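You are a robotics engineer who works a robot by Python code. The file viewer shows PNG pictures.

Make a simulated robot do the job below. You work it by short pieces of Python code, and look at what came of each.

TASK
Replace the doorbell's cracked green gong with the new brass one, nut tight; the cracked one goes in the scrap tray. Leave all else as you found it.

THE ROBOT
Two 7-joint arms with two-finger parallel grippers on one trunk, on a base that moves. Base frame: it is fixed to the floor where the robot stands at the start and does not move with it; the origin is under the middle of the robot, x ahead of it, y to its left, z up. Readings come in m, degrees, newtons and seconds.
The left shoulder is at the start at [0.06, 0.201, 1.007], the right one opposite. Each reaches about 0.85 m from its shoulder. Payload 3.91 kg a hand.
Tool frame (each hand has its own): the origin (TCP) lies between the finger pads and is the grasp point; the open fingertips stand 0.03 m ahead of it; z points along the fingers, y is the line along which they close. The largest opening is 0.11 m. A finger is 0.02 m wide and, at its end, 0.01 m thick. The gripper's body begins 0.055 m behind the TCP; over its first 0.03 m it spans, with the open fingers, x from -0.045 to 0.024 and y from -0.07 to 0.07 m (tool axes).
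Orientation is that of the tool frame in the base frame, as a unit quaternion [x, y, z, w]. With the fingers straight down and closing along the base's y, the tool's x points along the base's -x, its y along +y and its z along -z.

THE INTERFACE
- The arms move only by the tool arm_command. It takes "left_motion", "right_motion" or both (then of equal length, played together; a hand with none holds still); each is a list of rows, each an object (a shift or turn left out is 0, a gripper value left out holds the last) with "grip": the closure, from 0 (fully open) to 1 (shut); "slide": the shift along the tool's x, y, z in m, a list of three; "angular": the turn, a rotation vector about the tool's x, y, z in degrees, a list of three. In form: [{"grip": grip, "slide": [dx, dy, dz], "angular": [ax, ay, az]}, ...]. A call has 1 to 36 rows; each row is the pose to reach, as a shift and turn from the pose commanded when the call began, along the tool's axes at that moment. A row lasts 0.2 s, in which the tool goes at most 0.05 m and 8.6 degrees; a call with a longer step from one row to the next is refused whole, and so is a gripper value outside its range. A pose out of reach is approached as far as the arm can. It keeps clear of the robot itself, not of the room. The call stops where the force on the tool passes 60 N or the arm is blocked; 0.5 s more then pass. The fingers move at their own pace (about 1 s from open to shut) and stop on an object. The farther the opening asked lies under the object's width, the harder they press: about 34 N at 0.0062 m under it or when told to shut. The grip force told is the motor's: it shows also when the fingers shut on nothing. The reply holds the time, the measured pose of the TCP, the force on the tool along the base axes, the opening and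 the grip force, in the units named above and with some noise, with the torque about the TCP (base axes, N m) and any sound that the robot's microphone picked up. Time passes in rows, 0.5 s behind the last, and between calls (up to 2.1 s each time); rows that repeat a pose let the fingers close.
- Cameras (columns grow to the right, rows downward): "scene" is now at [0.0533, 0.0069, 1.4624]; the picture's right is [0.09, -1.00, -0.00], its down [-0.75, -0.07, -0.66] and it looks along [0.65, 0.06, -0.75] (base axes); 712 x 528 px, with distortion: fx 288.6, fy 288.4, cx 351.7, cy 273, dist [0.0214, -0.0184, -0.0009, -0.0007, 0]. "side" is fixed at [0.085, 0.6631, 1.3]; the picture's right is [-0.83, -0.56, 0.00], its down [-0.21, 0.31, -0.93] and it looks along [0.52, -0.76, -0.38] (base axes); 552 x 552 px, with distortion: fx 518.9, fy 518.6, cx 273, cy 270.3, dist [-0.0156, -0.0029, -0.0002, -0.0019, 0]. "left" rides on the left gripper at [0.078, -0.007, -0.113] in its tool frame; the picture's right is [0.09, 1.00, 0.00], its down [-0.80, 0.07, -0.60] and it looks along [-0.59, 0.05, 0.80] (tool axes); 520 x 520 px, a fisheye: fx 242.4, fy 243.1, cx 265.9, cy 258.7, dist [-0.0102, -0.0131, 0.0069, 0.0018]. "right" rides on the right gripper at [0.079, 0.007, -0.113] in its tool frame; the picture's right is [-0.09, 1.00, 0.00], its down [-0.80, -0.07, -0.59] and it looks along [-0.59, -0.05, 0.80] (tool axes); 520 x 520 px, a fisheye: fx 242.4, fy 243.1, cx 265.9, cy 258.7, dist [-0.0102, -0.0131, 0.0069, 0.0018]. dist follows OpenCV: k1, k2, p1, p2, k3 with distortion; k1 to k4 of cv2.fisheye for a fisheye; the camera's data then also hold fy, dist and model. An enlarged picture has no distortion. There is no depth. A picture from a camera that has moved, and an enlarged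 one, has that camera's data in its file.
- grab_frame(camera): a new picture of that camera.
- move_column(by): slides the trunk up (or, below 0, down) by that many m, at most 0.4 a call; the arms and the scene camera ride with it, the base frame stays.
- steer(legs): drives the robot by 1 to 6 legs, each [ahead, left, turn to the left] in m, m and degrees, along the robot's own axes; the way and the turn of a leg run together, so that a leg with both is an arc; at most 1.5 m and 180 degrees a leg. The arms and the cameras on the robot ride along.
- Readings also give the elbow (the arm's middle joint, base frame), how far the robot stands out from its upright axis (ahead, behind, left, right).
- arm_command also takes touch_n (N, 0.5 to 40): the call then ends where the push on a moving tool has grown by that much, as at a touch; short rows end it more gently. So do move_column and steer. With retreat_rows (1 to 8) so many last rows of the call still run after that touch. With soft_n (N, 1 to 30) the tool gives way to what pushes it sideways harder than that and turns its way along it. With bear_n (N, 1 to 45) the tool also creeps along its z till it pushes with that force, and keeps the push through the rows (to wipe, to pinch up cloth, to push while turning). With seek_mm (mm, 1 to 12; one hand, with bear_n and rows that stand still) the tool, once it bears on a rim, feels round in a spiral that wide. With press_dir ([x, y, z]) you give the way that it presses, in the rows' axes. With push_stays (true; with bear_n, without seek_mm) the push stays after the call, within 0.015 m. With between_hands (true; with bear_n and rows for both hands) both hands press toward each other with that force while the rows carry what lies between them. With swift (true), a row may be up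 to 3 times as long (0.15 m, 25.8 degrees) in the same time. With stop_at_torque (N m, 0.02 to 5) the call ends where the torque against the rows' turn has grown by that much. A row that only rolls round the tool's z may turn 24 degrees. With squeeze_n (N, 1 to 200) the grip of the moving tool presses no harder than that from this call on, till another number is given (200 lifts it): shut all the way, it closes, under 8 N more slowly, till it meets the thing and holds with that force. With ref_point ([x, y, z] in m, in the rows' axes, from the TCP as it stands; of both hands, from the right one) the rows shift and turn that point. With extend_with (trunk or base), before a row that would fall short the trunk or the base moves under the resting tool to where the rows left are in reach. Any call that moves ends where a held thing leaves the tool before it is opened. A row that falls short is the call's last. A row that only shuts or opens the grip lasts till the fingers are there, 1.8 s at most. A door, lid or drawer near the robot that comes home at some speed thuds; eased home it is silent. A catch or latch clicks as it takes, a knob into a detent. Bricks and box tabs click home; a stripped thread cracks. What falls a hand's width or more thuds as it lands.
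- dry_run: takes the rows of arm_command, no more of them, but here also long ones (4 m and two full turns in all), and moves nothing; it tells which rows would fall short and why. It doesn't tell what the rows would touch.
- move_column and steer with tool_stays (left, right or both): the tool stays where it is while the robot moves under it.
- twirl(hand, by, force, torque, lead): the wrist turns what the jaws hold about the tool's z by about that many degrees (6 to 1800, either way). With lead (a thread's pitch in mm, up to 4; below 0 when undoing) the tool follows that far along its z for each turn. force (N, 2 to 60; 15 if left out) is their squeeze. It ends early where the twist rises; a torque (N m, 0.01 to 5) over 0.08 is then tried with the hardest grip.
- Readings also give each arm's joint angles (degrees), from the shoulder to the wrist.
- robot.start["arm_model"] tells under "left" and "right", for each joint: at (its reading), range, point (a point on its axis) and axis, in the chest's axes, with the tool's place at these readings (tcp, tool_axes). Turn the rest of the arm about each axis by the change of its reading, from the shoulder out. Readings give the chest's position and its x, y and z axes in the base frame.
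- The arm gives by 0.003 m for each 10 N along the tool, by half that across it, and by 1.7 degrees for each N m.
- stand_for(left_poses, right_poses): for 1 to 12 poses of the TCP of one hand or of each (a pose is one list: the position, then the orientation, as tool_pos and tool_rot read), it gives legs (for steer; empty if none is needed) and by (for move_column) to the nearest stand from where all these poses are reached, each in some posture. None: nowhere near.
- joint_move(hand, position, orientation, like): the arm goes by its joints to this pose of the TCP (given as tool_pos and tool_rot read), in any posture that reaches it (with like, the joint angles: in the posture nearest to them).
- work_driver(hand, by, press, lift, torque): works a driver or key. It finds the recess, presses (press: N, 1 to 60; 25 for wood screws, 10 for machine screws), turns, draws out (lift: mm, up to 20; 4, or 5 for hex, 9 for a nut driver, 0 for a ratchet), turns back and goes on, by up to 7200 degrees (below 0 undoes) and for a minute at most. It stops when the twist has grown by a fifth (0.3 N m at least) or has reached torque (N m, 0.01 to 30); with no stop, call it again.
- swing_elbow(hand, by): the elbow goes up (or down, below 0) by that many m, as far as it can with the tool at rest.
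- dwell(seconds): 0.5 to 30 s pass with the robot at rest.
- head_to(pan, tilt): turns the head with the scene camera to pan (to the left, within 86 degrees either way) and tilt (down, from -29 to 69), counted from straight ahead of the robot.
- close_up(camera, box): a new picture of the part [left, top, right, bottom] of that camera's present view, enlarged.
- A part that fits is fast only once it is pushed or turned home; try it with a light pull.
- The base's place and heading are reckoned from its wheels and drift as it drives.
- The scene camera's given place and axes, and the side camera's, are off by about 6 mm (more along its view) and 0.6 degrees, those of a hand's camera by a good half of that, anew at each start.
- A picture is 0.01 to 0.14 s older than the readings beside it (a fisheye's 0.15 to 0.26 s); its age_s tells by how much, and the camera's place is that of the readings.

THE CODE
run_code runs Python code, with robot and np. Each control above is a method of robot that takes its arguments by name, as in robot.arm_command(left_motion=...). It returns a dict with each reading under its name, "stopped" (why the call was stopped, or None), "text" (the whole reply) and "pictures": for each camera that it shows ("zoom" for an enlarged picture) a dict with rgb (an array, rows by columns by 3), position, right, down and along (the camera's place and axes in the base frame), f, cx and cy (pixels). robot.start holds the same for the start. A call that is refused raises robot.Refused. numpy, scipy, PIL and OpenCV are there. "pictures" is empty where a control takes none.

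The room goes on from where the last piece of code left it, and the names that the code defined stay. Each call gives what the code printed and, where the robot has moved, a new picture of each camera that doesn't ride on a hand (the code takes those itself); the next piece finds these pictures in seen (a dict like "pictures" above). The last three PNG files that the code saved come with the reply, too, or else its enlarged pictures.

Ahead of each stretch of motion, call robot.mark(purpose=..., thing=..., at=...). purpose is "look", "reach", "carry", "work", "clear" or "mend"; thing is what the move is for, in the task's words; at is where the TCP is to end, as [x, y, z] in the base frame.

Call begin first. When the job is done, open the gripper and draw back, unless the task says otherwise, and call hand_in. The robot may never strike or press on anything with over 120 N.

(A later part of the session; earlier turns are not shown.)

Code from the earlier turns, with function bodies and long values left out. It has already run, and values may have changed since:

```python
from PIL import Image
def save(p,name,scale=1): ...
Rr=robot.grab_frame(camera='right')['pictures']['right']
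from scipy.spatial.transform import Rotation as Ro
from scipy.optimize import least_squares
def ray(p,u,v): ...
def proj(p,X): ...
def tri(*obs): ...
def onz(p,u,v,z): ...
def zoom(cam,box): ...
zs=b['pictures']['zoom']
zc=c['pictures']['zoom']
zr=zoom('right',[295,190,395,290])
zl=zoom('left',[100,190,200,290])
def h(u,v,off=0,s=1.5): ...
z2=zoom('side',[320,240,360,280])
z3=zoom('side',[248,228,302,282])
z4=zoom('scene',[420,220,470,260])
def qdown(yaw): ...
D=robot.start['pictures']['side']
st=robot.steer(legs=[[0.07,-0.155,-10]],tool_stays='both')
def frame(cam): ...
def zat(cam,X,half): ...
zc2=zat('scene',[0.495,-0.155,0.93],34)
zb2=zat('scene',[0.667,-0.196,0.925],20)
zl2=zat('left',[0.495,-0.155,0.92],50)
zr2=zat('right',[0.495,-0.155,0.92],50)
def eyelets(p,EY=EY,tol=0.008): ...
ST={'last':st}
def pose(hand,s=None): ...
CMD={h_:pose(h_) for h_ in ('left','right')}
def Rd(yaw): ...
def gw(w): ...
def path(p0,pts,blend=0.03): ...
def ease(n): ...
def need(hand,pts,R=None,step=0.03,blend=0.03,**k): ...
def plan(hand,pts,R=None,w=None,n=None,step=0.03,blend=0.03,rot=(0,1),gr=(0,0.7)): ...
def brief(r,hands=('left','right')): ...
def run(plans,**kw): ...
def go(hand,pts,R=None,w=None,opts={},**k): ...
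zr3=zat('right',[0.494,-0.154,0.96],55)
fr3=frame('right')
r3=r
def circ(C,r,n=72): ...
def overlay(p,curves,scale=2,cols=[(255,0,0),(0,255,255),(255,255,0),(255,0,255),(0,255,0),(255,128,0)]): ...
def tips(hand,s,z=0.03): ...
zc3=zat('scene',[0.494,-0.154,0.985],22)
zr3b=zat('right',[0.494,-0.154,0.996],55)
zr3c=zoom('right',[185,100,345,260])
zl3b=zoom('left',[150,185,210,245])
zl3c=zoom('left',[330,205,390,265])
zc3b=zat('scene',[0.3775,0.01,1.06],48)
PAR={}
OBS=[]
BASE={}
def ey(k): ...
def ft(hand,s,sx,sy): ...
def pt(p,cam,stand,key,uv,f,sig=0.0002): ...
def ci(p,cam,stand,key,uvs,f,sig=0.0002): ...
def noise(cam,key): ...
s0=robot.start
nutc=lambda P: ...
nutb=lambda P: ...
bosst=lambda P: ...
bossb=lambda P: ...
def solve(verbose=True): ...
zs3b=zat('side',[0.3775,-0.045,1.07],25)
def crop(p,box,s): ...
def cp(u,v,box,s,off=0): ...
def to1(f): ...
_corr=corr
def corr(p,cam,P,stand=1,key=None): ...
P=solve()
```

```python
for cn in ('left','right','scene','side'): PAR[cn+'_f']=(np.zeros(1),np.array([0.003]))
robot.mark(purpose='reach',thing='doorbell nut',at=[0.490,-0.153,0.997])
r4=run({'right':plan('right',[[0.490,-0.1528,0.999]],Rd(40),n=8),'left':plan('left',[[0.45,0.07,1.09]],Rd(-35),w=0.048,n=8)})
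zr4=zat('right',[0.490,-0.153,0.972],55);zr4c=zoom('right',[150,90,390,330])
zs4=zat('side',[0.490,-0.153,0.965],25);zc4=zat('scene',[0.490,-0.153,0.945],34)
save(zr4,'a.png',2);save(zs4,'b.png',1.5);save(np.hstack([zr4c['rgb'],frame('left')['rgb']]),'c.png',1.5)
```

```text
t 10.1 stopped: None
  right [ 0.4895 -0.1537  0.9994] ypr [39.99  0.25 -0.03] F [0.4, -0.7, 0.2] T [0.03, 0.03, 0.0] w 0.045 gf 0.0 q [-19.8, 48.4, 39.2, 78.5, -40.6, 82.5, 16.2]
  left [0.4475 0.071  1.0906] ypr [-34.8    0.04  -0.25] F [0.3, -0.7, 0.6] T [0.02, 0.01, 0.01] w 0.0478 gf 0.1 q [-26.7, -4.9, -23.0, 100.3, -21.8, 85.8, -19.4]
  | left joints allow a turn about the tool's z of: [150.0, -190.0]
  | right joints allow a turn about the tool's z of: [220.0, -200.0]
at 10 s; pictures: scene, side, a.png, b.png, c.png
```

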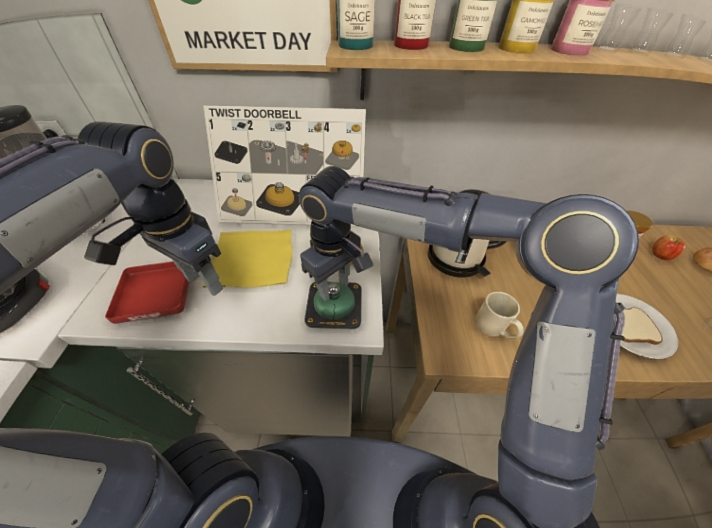

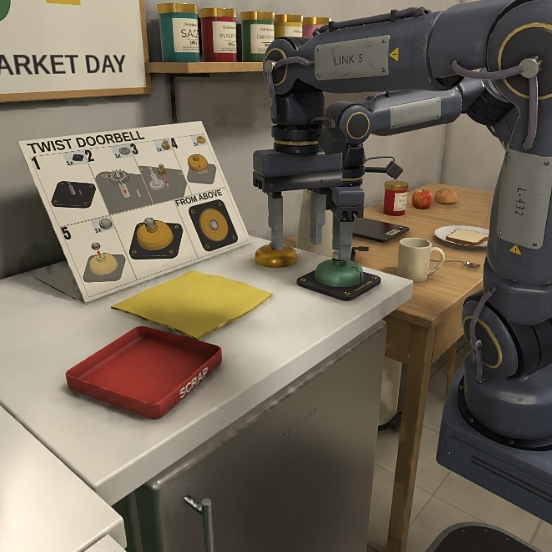

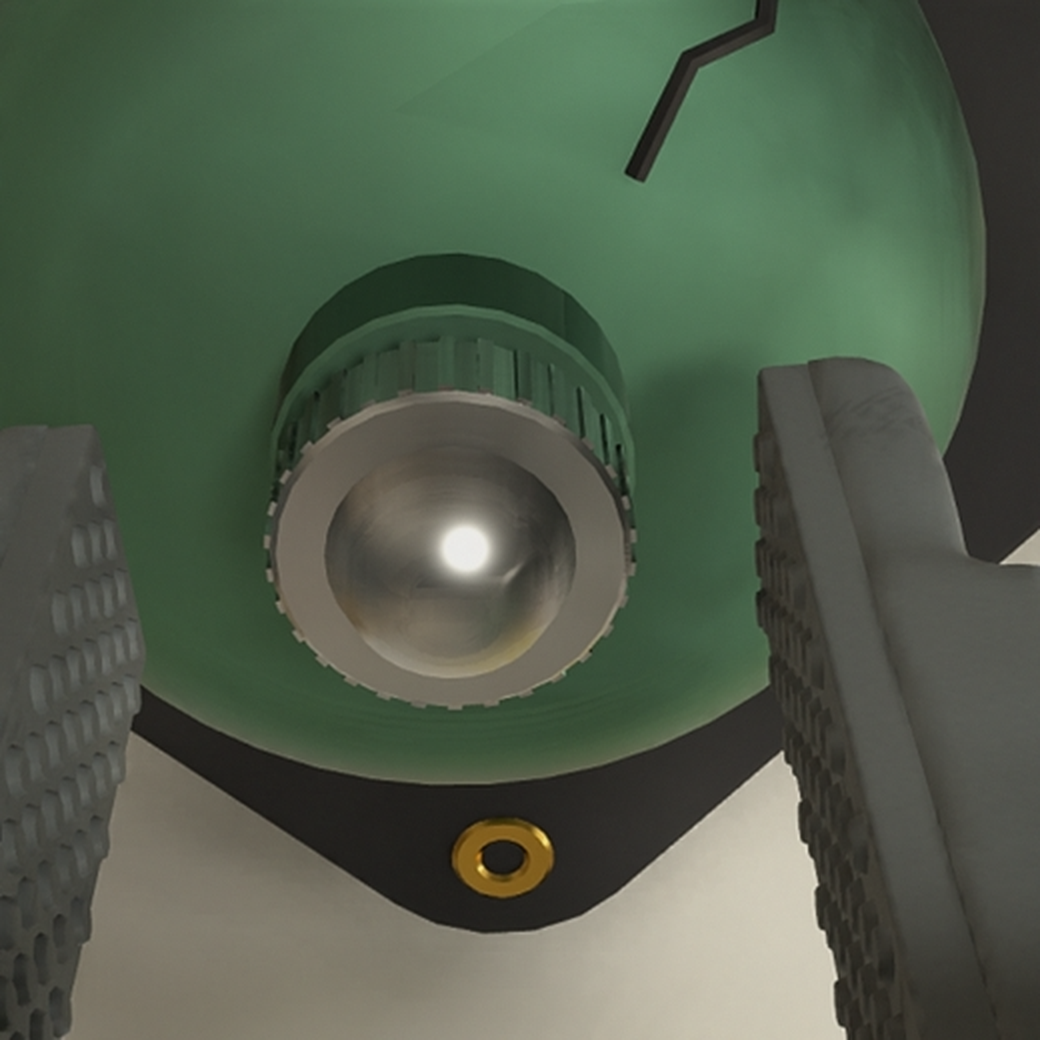

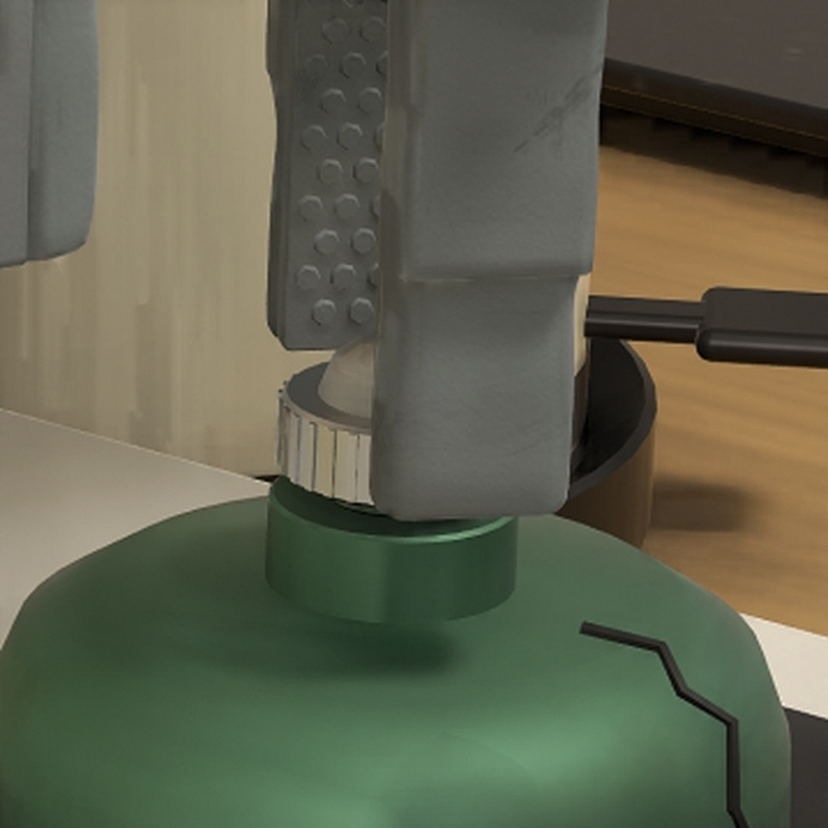

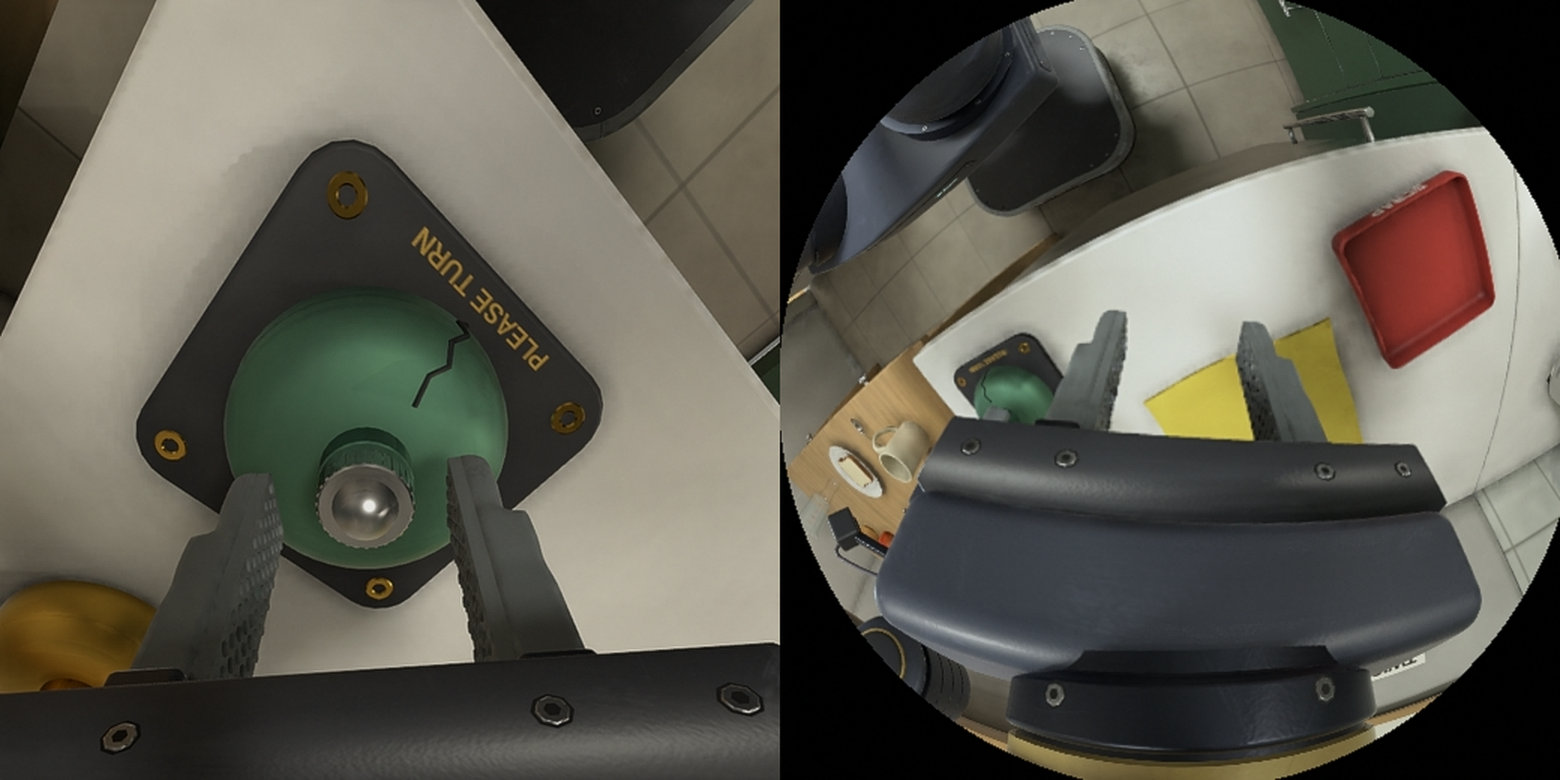

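```python
def ft(hand,s,sx,sy):
    p,R=pose(hand,s);w=s[hand+'_width'];k=('n','w',hand,round(w,3))
    PAR[k]=(np.zeros(1),np.array([0.0007]))
    return lambda P:p+R.apply([sx*P['fing'][0],sy*((w+P.get(k,[0])[0])/2+P['fing'][1]),P['fing'][2]])
for i,(sx,sy) in zip((10,11,12),[(1,-1),(-1,-1),(1,1)]):
    o=list(OBS[i]);o[6]=ft('right',r3,sx,sy);OBS[i]=tuple(o)
noise('right',4)
for k,uv in dict(NR=h(347.5,195),NL=h(568,417),FR=h(169.5,445)).items(): pt(zr4c,'right',1,4,uv,ey(k),0.0003)
pt(zr4,'right',1,4,h(503,858,0,2),ey('FL'))
ci(zr4,'right',1,4,[h(*x,0,2) for x in [(265,545),(636,545),(450,390),(452,709)]],nutc)
ci(zr4,'right',1,4,[h(450,338,0,2)],nutb);ci(zr4,'right',1,4,[h(455,304,0,2)],bosst);ci(zr4,'right',1,4,[h(457,253,0,2)],bossb)
pt(zs4,'side',0,None,h(284,351),ft('right',r4,-1,-1),0.0004)
ci(zs4,'side',0,None,[h(278,397),h(360,434)],nutc,0.0003)
P=solve()
print({k:v for k,v in P.items() if k[0]=='n'})
save(overlay(corr(zs4,'side',P),[tips('right',r4),circ(*nutc(P)),circ(*bosst(P))],1.5),'b.png')
```

```text
left_t [-0.0004  0.0007  0.007 ] +- [0.0004 0.0005 0.0009]
left_r [ 0.0024 -0.0079  0.0016] +- [0.0016 0.002  0.0012]
right_t [ 0.0035 -0.002   0.0065] +- [0.0003 0.0005 0.0008]
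right_r [-0.0033  0.0018  0.0064] +- [0.0013 0.0014 0.0012]
scene_t [-0.0074  0.0021 -0.002 ] +- [0.0011 0.0011 0.0017]
scene_r [-0.0006  0.0089 -0.0027] +- [0.0017 0.0017 0.0013]
side_t [-0.0053 -0.0023  0.0071] +- [0.0021 0.0019 0.0033]
side_r [0.0048 0.0067 0.0048] +- [0.0019 0.002  0.0023]
odo [-0.0018 -0.0014  0.003 ] +- [0.0004 0.0007 0.0013]
plate [ 0.4907 -0.1529  0.9215 -0.1113  0.048 ] +- [0.0002 0.0002 0.0008 0.0013 0.0001]
fing [0.0097 0.0004 0.0296] +- [0.0001 0.0002 0.0007]
nut [0.9726 0.0133 0.9645] +- [0.0007 0.0001 0.0008]
boss [0.9608 0.0139 0.9511] +- [0.0008 0.0001 0.0008]
brass [ 0.6602 -0.1927  0.9476] +- [0.0006 0.0004 0.0009]
left_f [-0.0003] +- [0.0028]
right_f [0.0007] +- [0.0024]
scene_f [0.0029] +- [0.0026]
side_f [-0.0004] +- [0.0028]
cost 76.52500234931286 135
8 p ('right', 1, None, array([235.1667,  88.5   ])) [ 2.1 -1.1]
9 p ('right', 1, None, array([219.8333, 207.8333])) [2.4 0.6]
12 p ('right', 1, None, array([390.25, 198.75])) [-4.   1.5]
58 p ('right', 1, None, array([176.9, 224.2])) [ 1.2 -2.1]
59 p ('right', 1, None, array([183.8, 248. ])) [ 2.6 -1.9]
60 p ('right', 1, None, array([346.3, 209.5])) [-0.3 -2. ]
61 p ('right', 1, None, array([344.2, 235.3])) [-0.5 -2.3]
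{'nut': array([0.9726, 0.0133, 0.9645]), ('n', 'right', 0): array([-0.0001, -0.0001, -0.0001, -0.0003,  0.0008,  0.0001]), ('n', 'right', 1): array([-0.    , -0.0002,  0.0001, -0.0004, -0.0002, -0.0005]), ('n', 'right', 3): array([ 0.0006,  0.0003,  0.0001,  0.0007, -0.0015,  0.0002]), ('n', 'left', 0): array([ 0.    ,  0.    ,  0.    , -0.    , -0.0001,  0.0002]), ('n', 'left', 1): array([-0.    , -0.0001, -0.    , -0.0002,  0.0001, -0.0003]), ('n', 'scene', 0): array([ 0.0001,  0.    ,  0.    ,  0.0002, -0.0006,  0.0002]), ('n', 'scene', 1): array([-0.    , -0.    , -0.    , -0.0002,  0.0004, -0.    ]), ('n', 'scene', 3): array([-0.0001,  0.    ,  0.    ,  0.0001,  0.0002, -0.0002]), ('n', 'w', 'right', 0.045): array([0.0004]), ('n', 'right', 4): array([-0.0001,  0.0002, -0.    ,  0.0003,  0.0002,  0.0001])}
at 10 s; pictures: b.png
```

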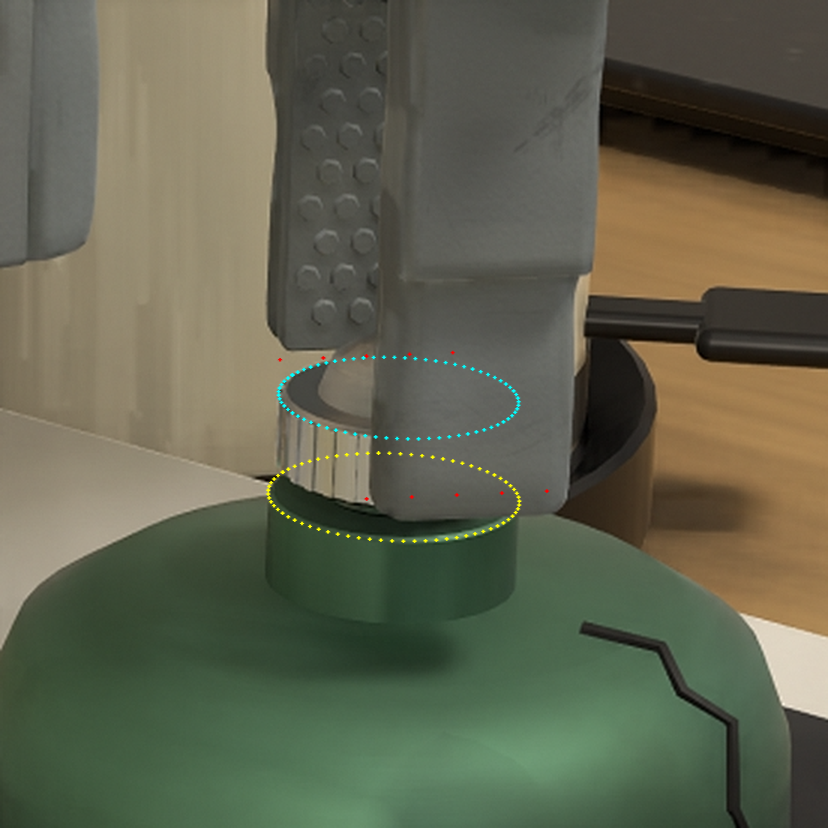

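```python
robot.mark(purpose='reach',thing='doorbell nut',at=[0.4908,-0.1529,0.993])
tgt=CMD['right'][0]+[0.0013,0.0008,-0.0064]
pl=plan('right',[tgt],w=0.034,n=3)
rows=pl[0]+[dict(pl[0][-1],grip=1.0)]+[dict(pl[0][-1],grip=1.0)]*2
r5=run({'right':(rows,pl[1])})
zr5=zat('right',[0.490,-0.153,0.972],55);zs5=zat('side',[0.490,-0.153,0.965],25)
save(np.hstack([zr5['rgb'],zs5['rgb'][:520]]),'a.png',1.5)
if np.linalg.norm(r5['right_contact_force'])<5 and 0.021<r5['right_width']<0.028:
    robot.mark(purpose='work',thing='doorbell nut',at=[0.4908,-0.1529,0.993])
    r6=go('right',[tgt+[0,0,1e-5]],Rd(48),n=3)
    zr6=zat('right',[0.490,-0.153,0.972],55);zs6=zat('side',[0.490,-0.153,0.965],25);zc6=zat('scene',[0.490,-0.153,0.945],34)
    save(np.hstack([zr6['rgb'],zs6['rgb'][:520]]),'b.png',1.5);save(np.hstack([zc4['rgb'],zc6['rgb']]),'c.png')
    print(eyelets(zc4),eyelets(zc6))
```

```text
t 11.9 stopped: None
  right [ 0.4908 -0.1508  0.9933] ypr [39.88  0.32  0.12] F [-2.1, 2.2, 2.6] T [0.04, 0.0, 0.01] w 0.0243 gf 34.2 q [-19.8, 49.0, 38.9, 78.5, -40.8, 82.0, 16.3]
  | right joints allow a turn about the tool's z of: [220.0, -200.0]
t 12.9 stopped: None
  right [ 0.4907 -0.1508  0.9933] ypr [47.9   0.15 -0.06] F [0.0, 3.3, 0.2] T [0.04, 0.0, 0.0] w 0.0243 gf 34.4 q [-19.1, 49.2, 40.2, 78.9, -41.7, 82.1, 9.0]
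  | right joints allow a turn about the tool's z of: [230.0, -190.0]
{'NR': (array([524.4, 445. ]), 0.0055), 'NL': (array([181.7, 433.9]), 0.0057), 'FL': (array([216.3, 166.9]), 0.0047), 'FR': (array([532.4, 175.8]), 0.0057)} {'NR': (array([522.3, 444.9]), 0.0055), 'NL': (array([179.5, 433.7]), 0.0057), 'FL': (array([218.9, 166.1]), 0.0057), 'FR': (array([530.2, 175.7]), 0.0055)}
at 13 s; pictures: scene, side, a.png, b.png, c.png
```

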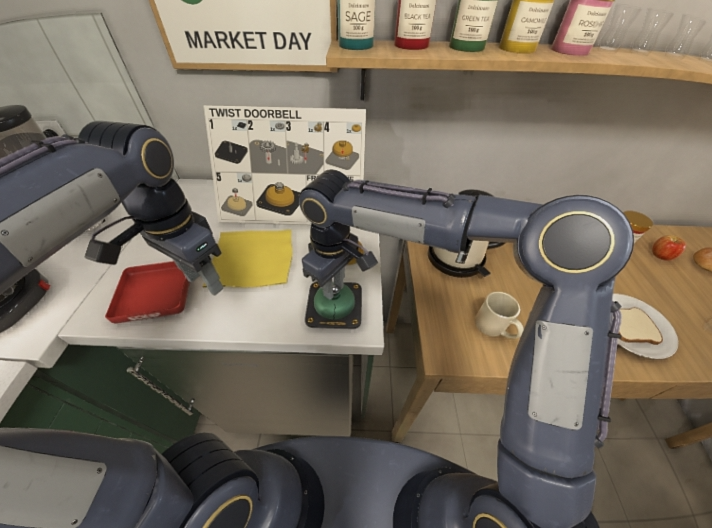

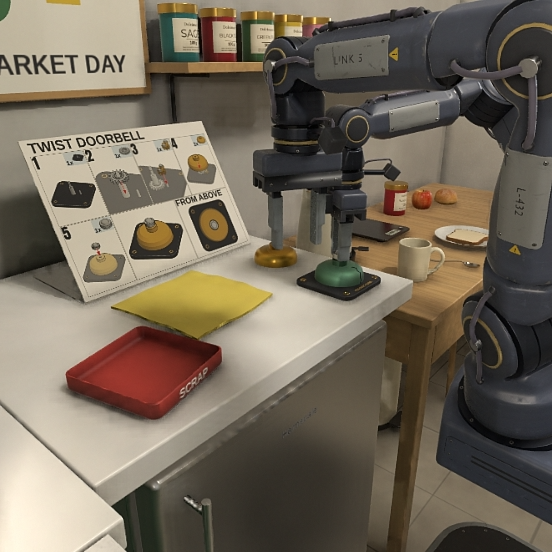

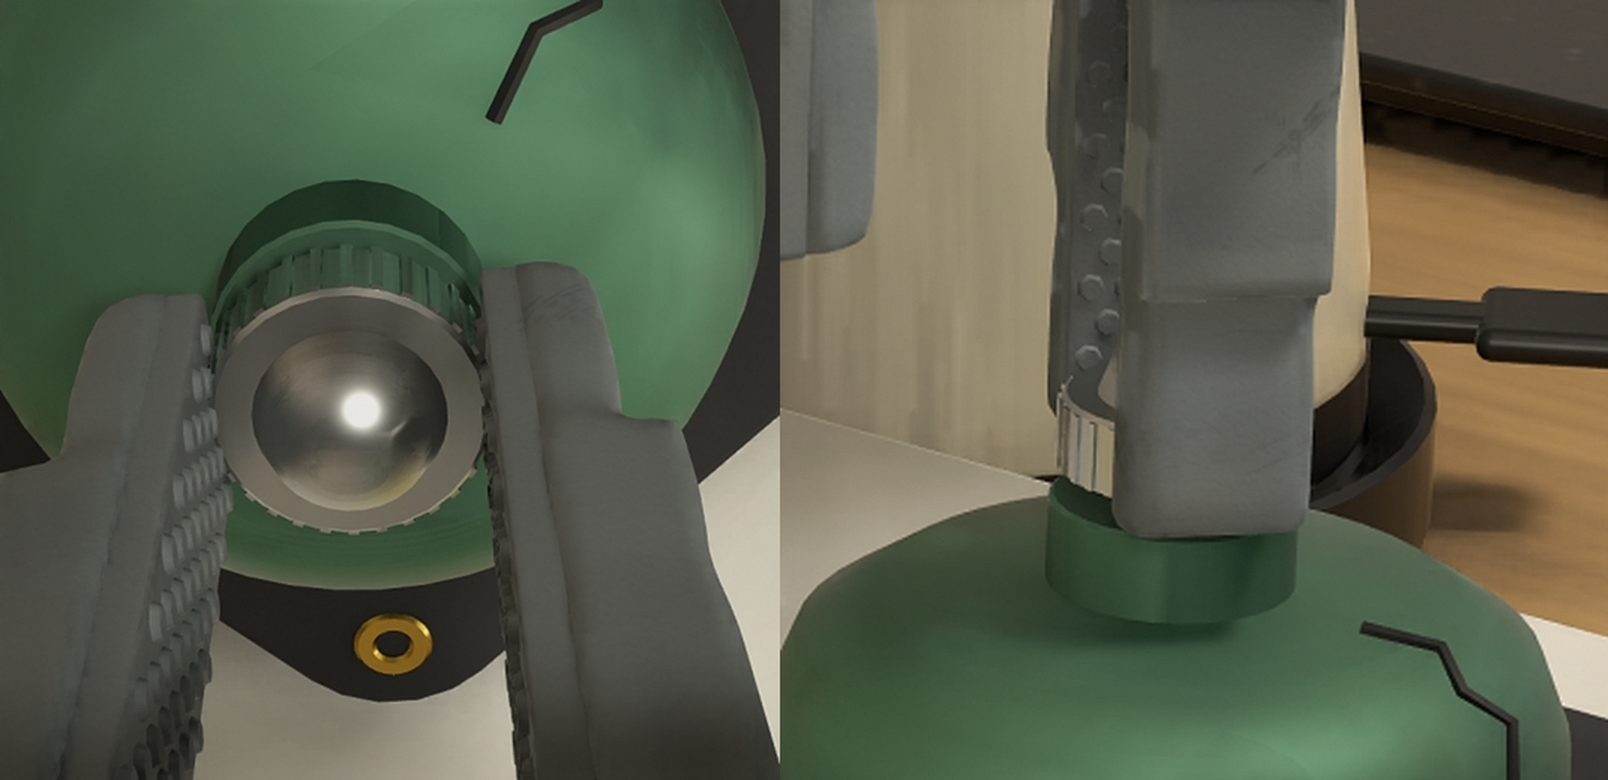

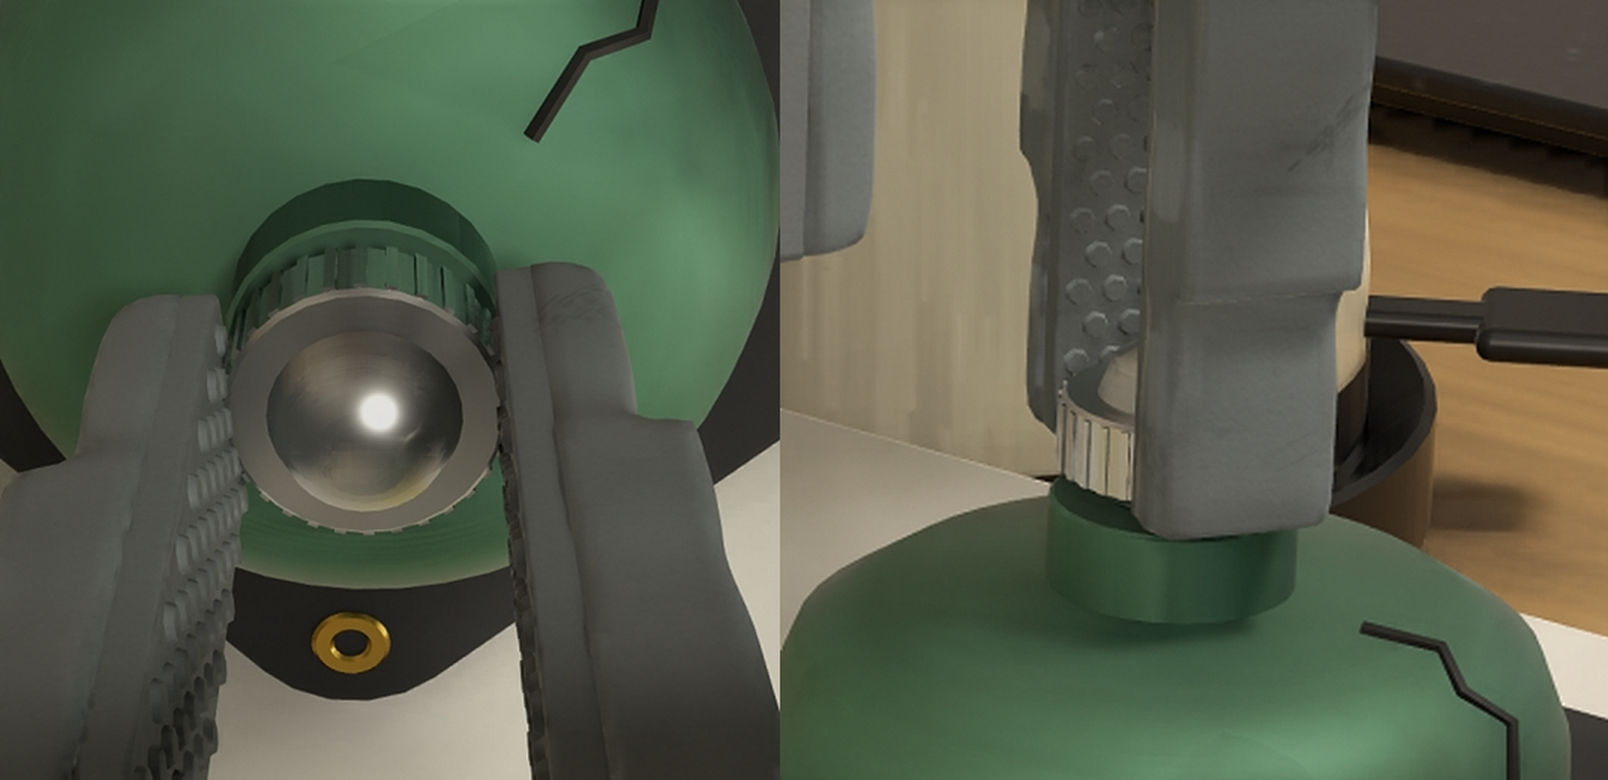

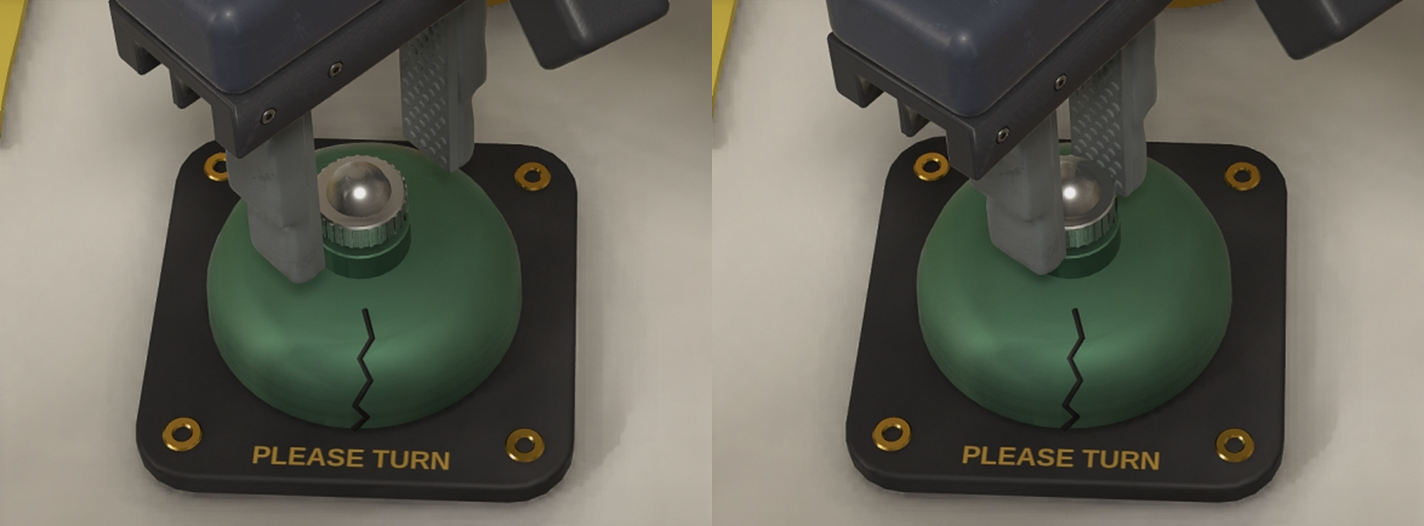

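```python
robot.mark(purpose='work',thing='doorbell nut',at=[0.4908,-0.152,1.0])
r7=robot.twirl(hand='right',by=-1800,lead=-1.0,force=15,torque=0.3);ST['last']=r7;CMD['right']=pose('right');brief(r7,['right'])
zr7=zat('right',[0.490,-0.153,0.975],55);zs7=zat('side',[0.490,-0.153,0.965],25);zc7=zat('scene',[0.490,-0.153,0.945],34)
save(np.hstack([zr7['rgb'],zs7['rgb'][:520]]),'a.png',1.5);save(zc7,'b.png')
```

```text
t 73.5 stopped: None
  right [ 0.4905 -0.1519  0.9974] ypr [-141.72    0.47    0.4 ] F [0.5, 0.2, 0.7] T [0.0, -0.03, -0.03] w 0.0387 gf 0.0 q [-18.6, 49.1, 41.6, 78.9, -42.8, 82.7, -160.7]
  | fingers rolled: -1430.0
  | strokes: 9
at 74 s; pictures: scene, side, a.png, b.png
```

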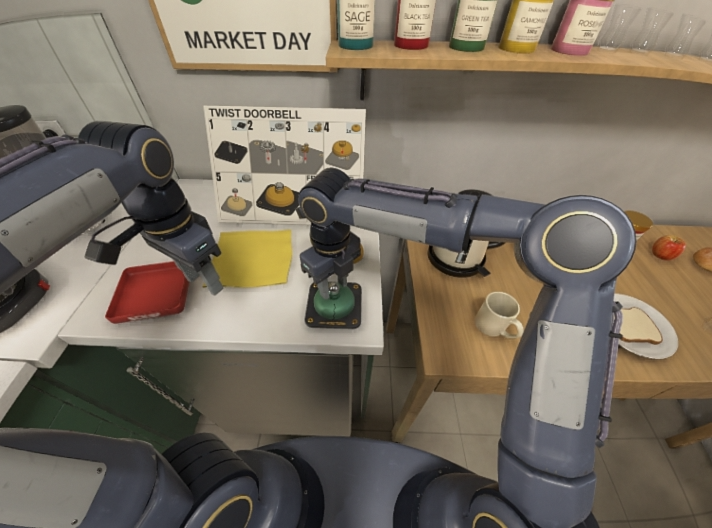

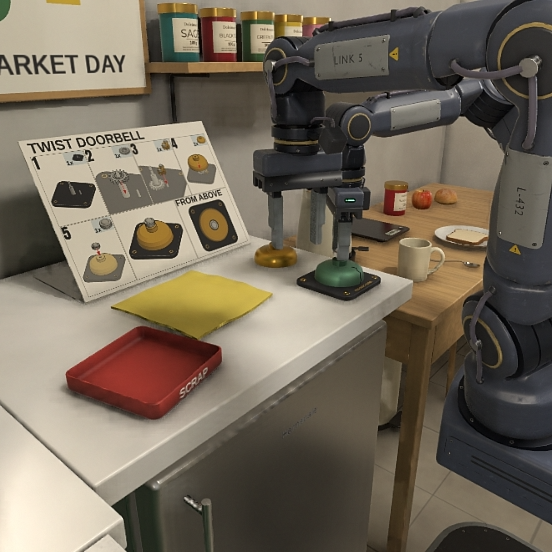

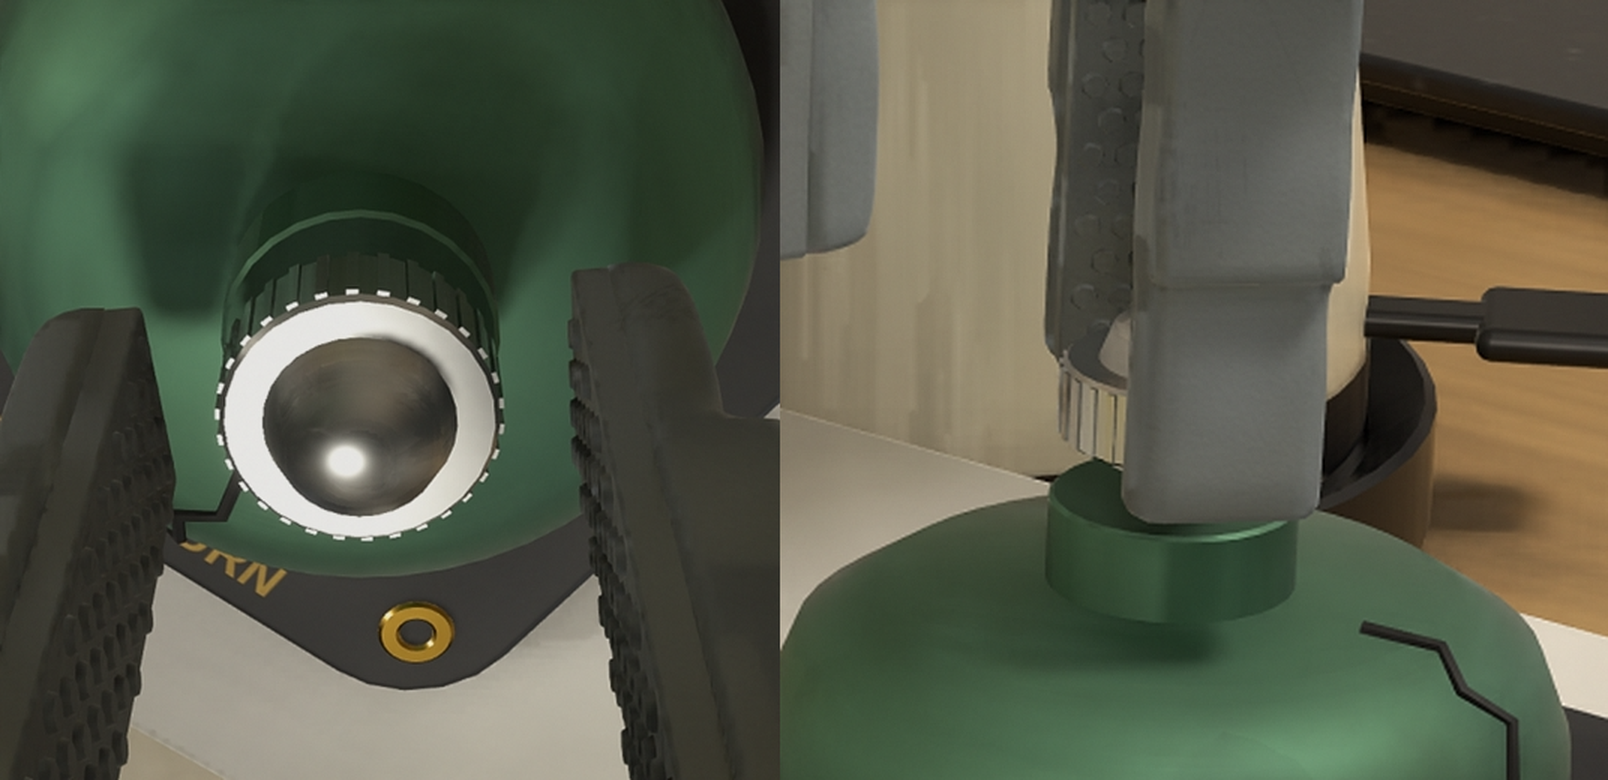

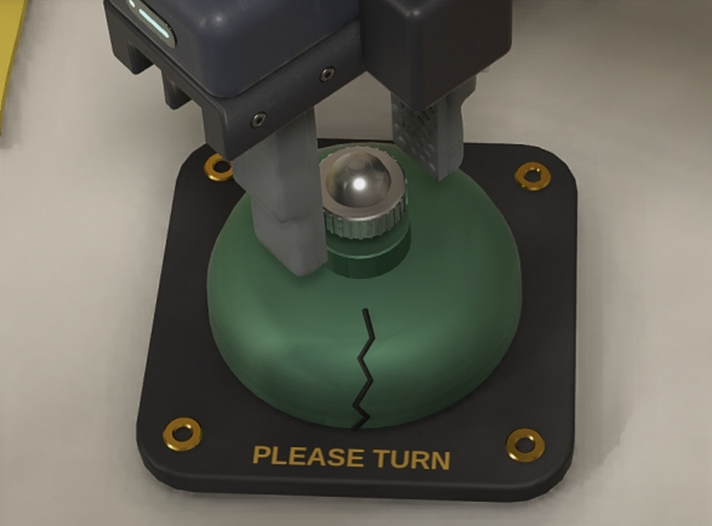

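```python
zr7c=zoom('right',[150,90,390,330])
robot.mark(purpose='work',thing='doorbell nut',at=[0.4908,-0.152,1.002])
r8=robot.twirl(hand='right',by=-1400,lead=-1.0,force=15);ST['last']=r8;CMD['right']=pose('right');brief(r8,['right'])
zr8=zat('right',[0.490,-0.153,0.978],55);zs8=zat('side',[0.490,-0.153,0.965],25);zc8=zat('scene',[0.490,-0.153,0.945],34)
save(np.hstack([zr8['rgb'],zs8['rgb'][:520]]),'a.png',1.5);save(zc8,'b.png');save(zr7c,'c.png',1.5)
```

```text
t 85.1 stopped: it has come off its thread and is still held
  right [ 0.4911 -0.1527  1.0017] ypr [-141.72    0.47    0.4 ] F [-0.3, -0.3, -0.3] T [-0.02, -0.01, 0.02] w 0.0244 gf 13.0 q [-19.1, 48.6, 41.2, 78.6, -42.3, 83.0, -161.1]
  | fingers rolled: -180.0
  | strokes: 2
  | stopped: it has come off its thread and is still held
at 85 s; pictures: scene, side, a.png, b.png, c.png
```

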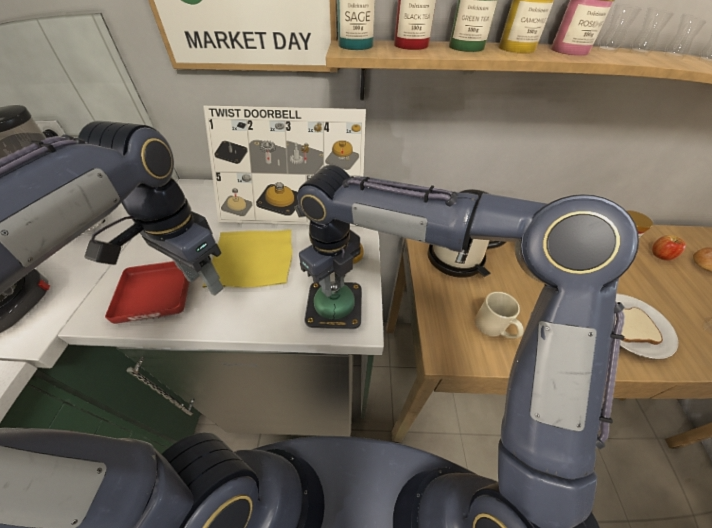

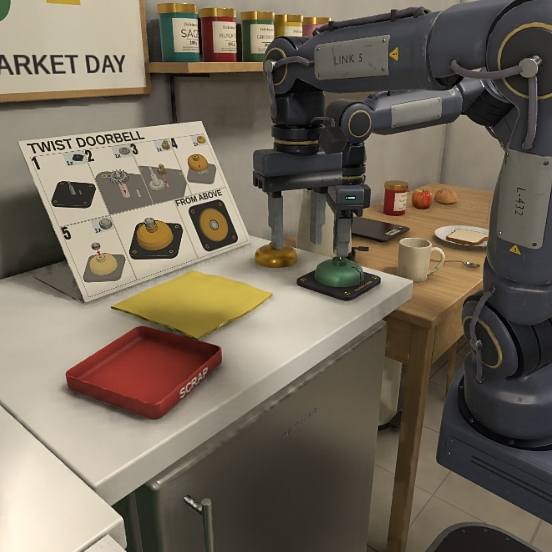

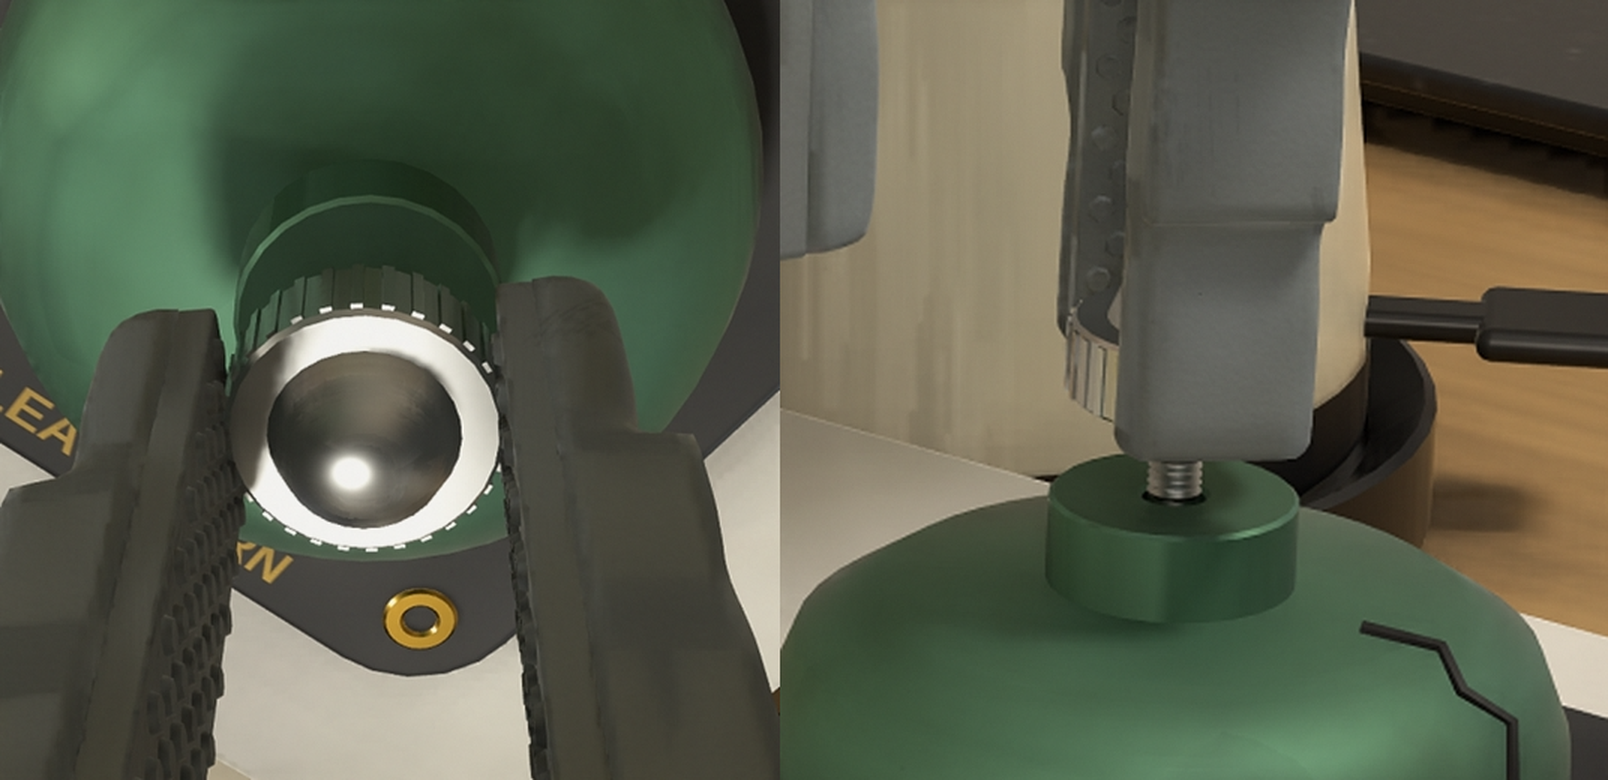

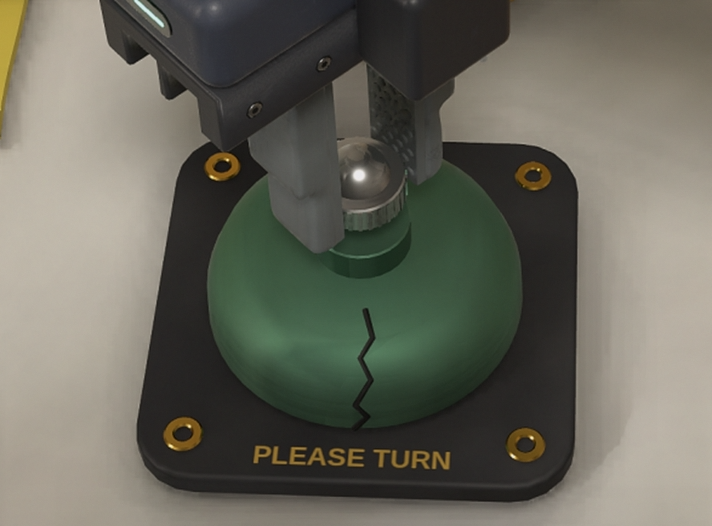

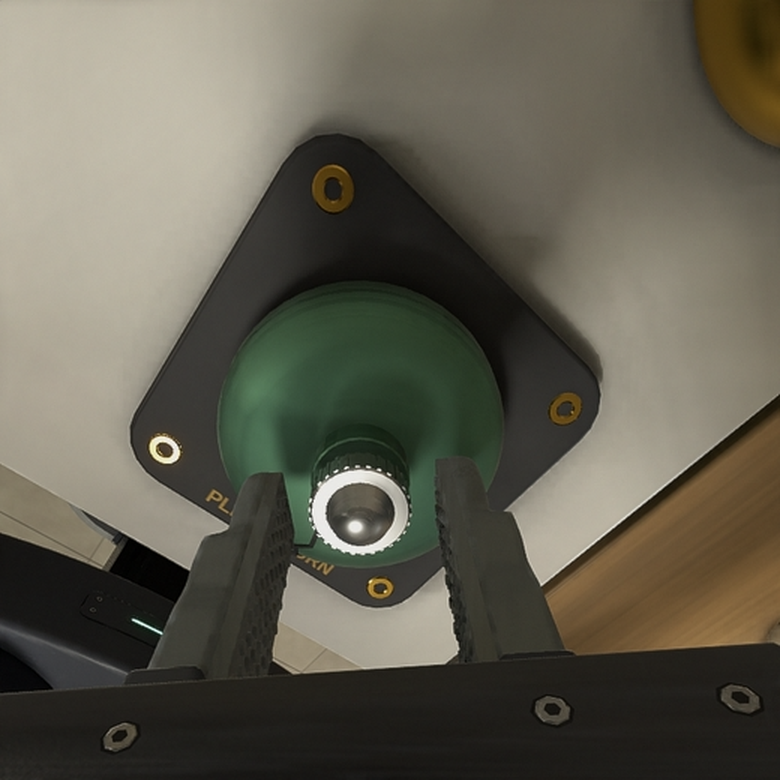

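```python
noise('right',7)
for k,uv in dict(FL=h(333,189),FR=h(565.5,409),NL=h(164.5,449)).items(): pt(zr7c,'right',1,7,uv,ey(k),0.0003)
pt(zr7,'right',1,7,h(417,632),ey('NR'))
ci(zr7,'right',1,7,[h(360,210)],bosst)
P=solve(False);print(P['plate'],P['boss'],P['brass'])
NUTOFF=pose('right',r8)
PARK=np.array([0.43,-0.385,1.05])
pr=plan('right',[NUTOFF[0]+[0,0,0.048],PARK],Rd(-177),n=14,blend=0.028,rot=(0.12,1))
pll=plan('left',[[0.4907,-0.1526,1.05],[0.4907,-0.1526,1.008]],Rd(-35),n=13,blend=0.035)
z0={'slide':[0,0,0],'angular':[0,0,0]}
pr=(pr[0]+[pr[0][-1]]*3,pr[1]);pll=([z0]*4+pll[0],pll[1])
d=robot.dry_run(left_motion=pll[0],right_motion=pr[0])['text'];print(d)
assert 'every row is in reach' in d
robot.mark(purpose='reach',thing='cracked green gong',at=[0.4907,-0.1526,0.982])
r9=run({'right':pr,'left':pll})
zl9=zat('left',[0.4907,-0.1526,0.96],55);zl9c=zoom('left',[150,90,390,330]);zs9=zat('side',[0.490,-0.153,0.955],32);zc9=zat('scene',[0.490,-0.153,0.945],34)
save(zl9,'a.png',2);save(zs9,'b.png',1.5);save(np.hstack([zl9c['rgb'],zc9['rgb'][:520]]),'c.png',1.5)
```

```text
[ 0.4905 -0.1532  0.9217 -0.1113  0.048 ] [0.9609 0.0139 0.9513] [ 0.6599 -0.193   0.9479]
every row is in reach
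t 89.5 stopped: None
  right [ 0.4315 -0.3851  1.0509] ypr [-177.02    0.12   -0.11] F [0.1, 0.9, 0.2] T [0.02, 0.03, 0.02] w 0.0242 gf 33.0 q [9.8, 15.8, 37.2, 97.6, -27.6, 80.5, -158.4]
  left [ 0.4898 -0.1498  1.01  ] ypr [-34.8    0.04  -0.25] F [0.0, -0.2, -0.9] T [-0.02, -0.01, 0.0] w 0.0478 gf 0.0 q [-35.3, 23.4, -11.9, 96.5, -14.4, 69.4, 5.0]
  | left joints allow a turn about the tool's z of: [190.0, -230.0]
  | right joints allow a turn about the tool's z of: [340.0, -40.0]
at 90 s; pictures: scene, side, a.png, b.png, c.png
```

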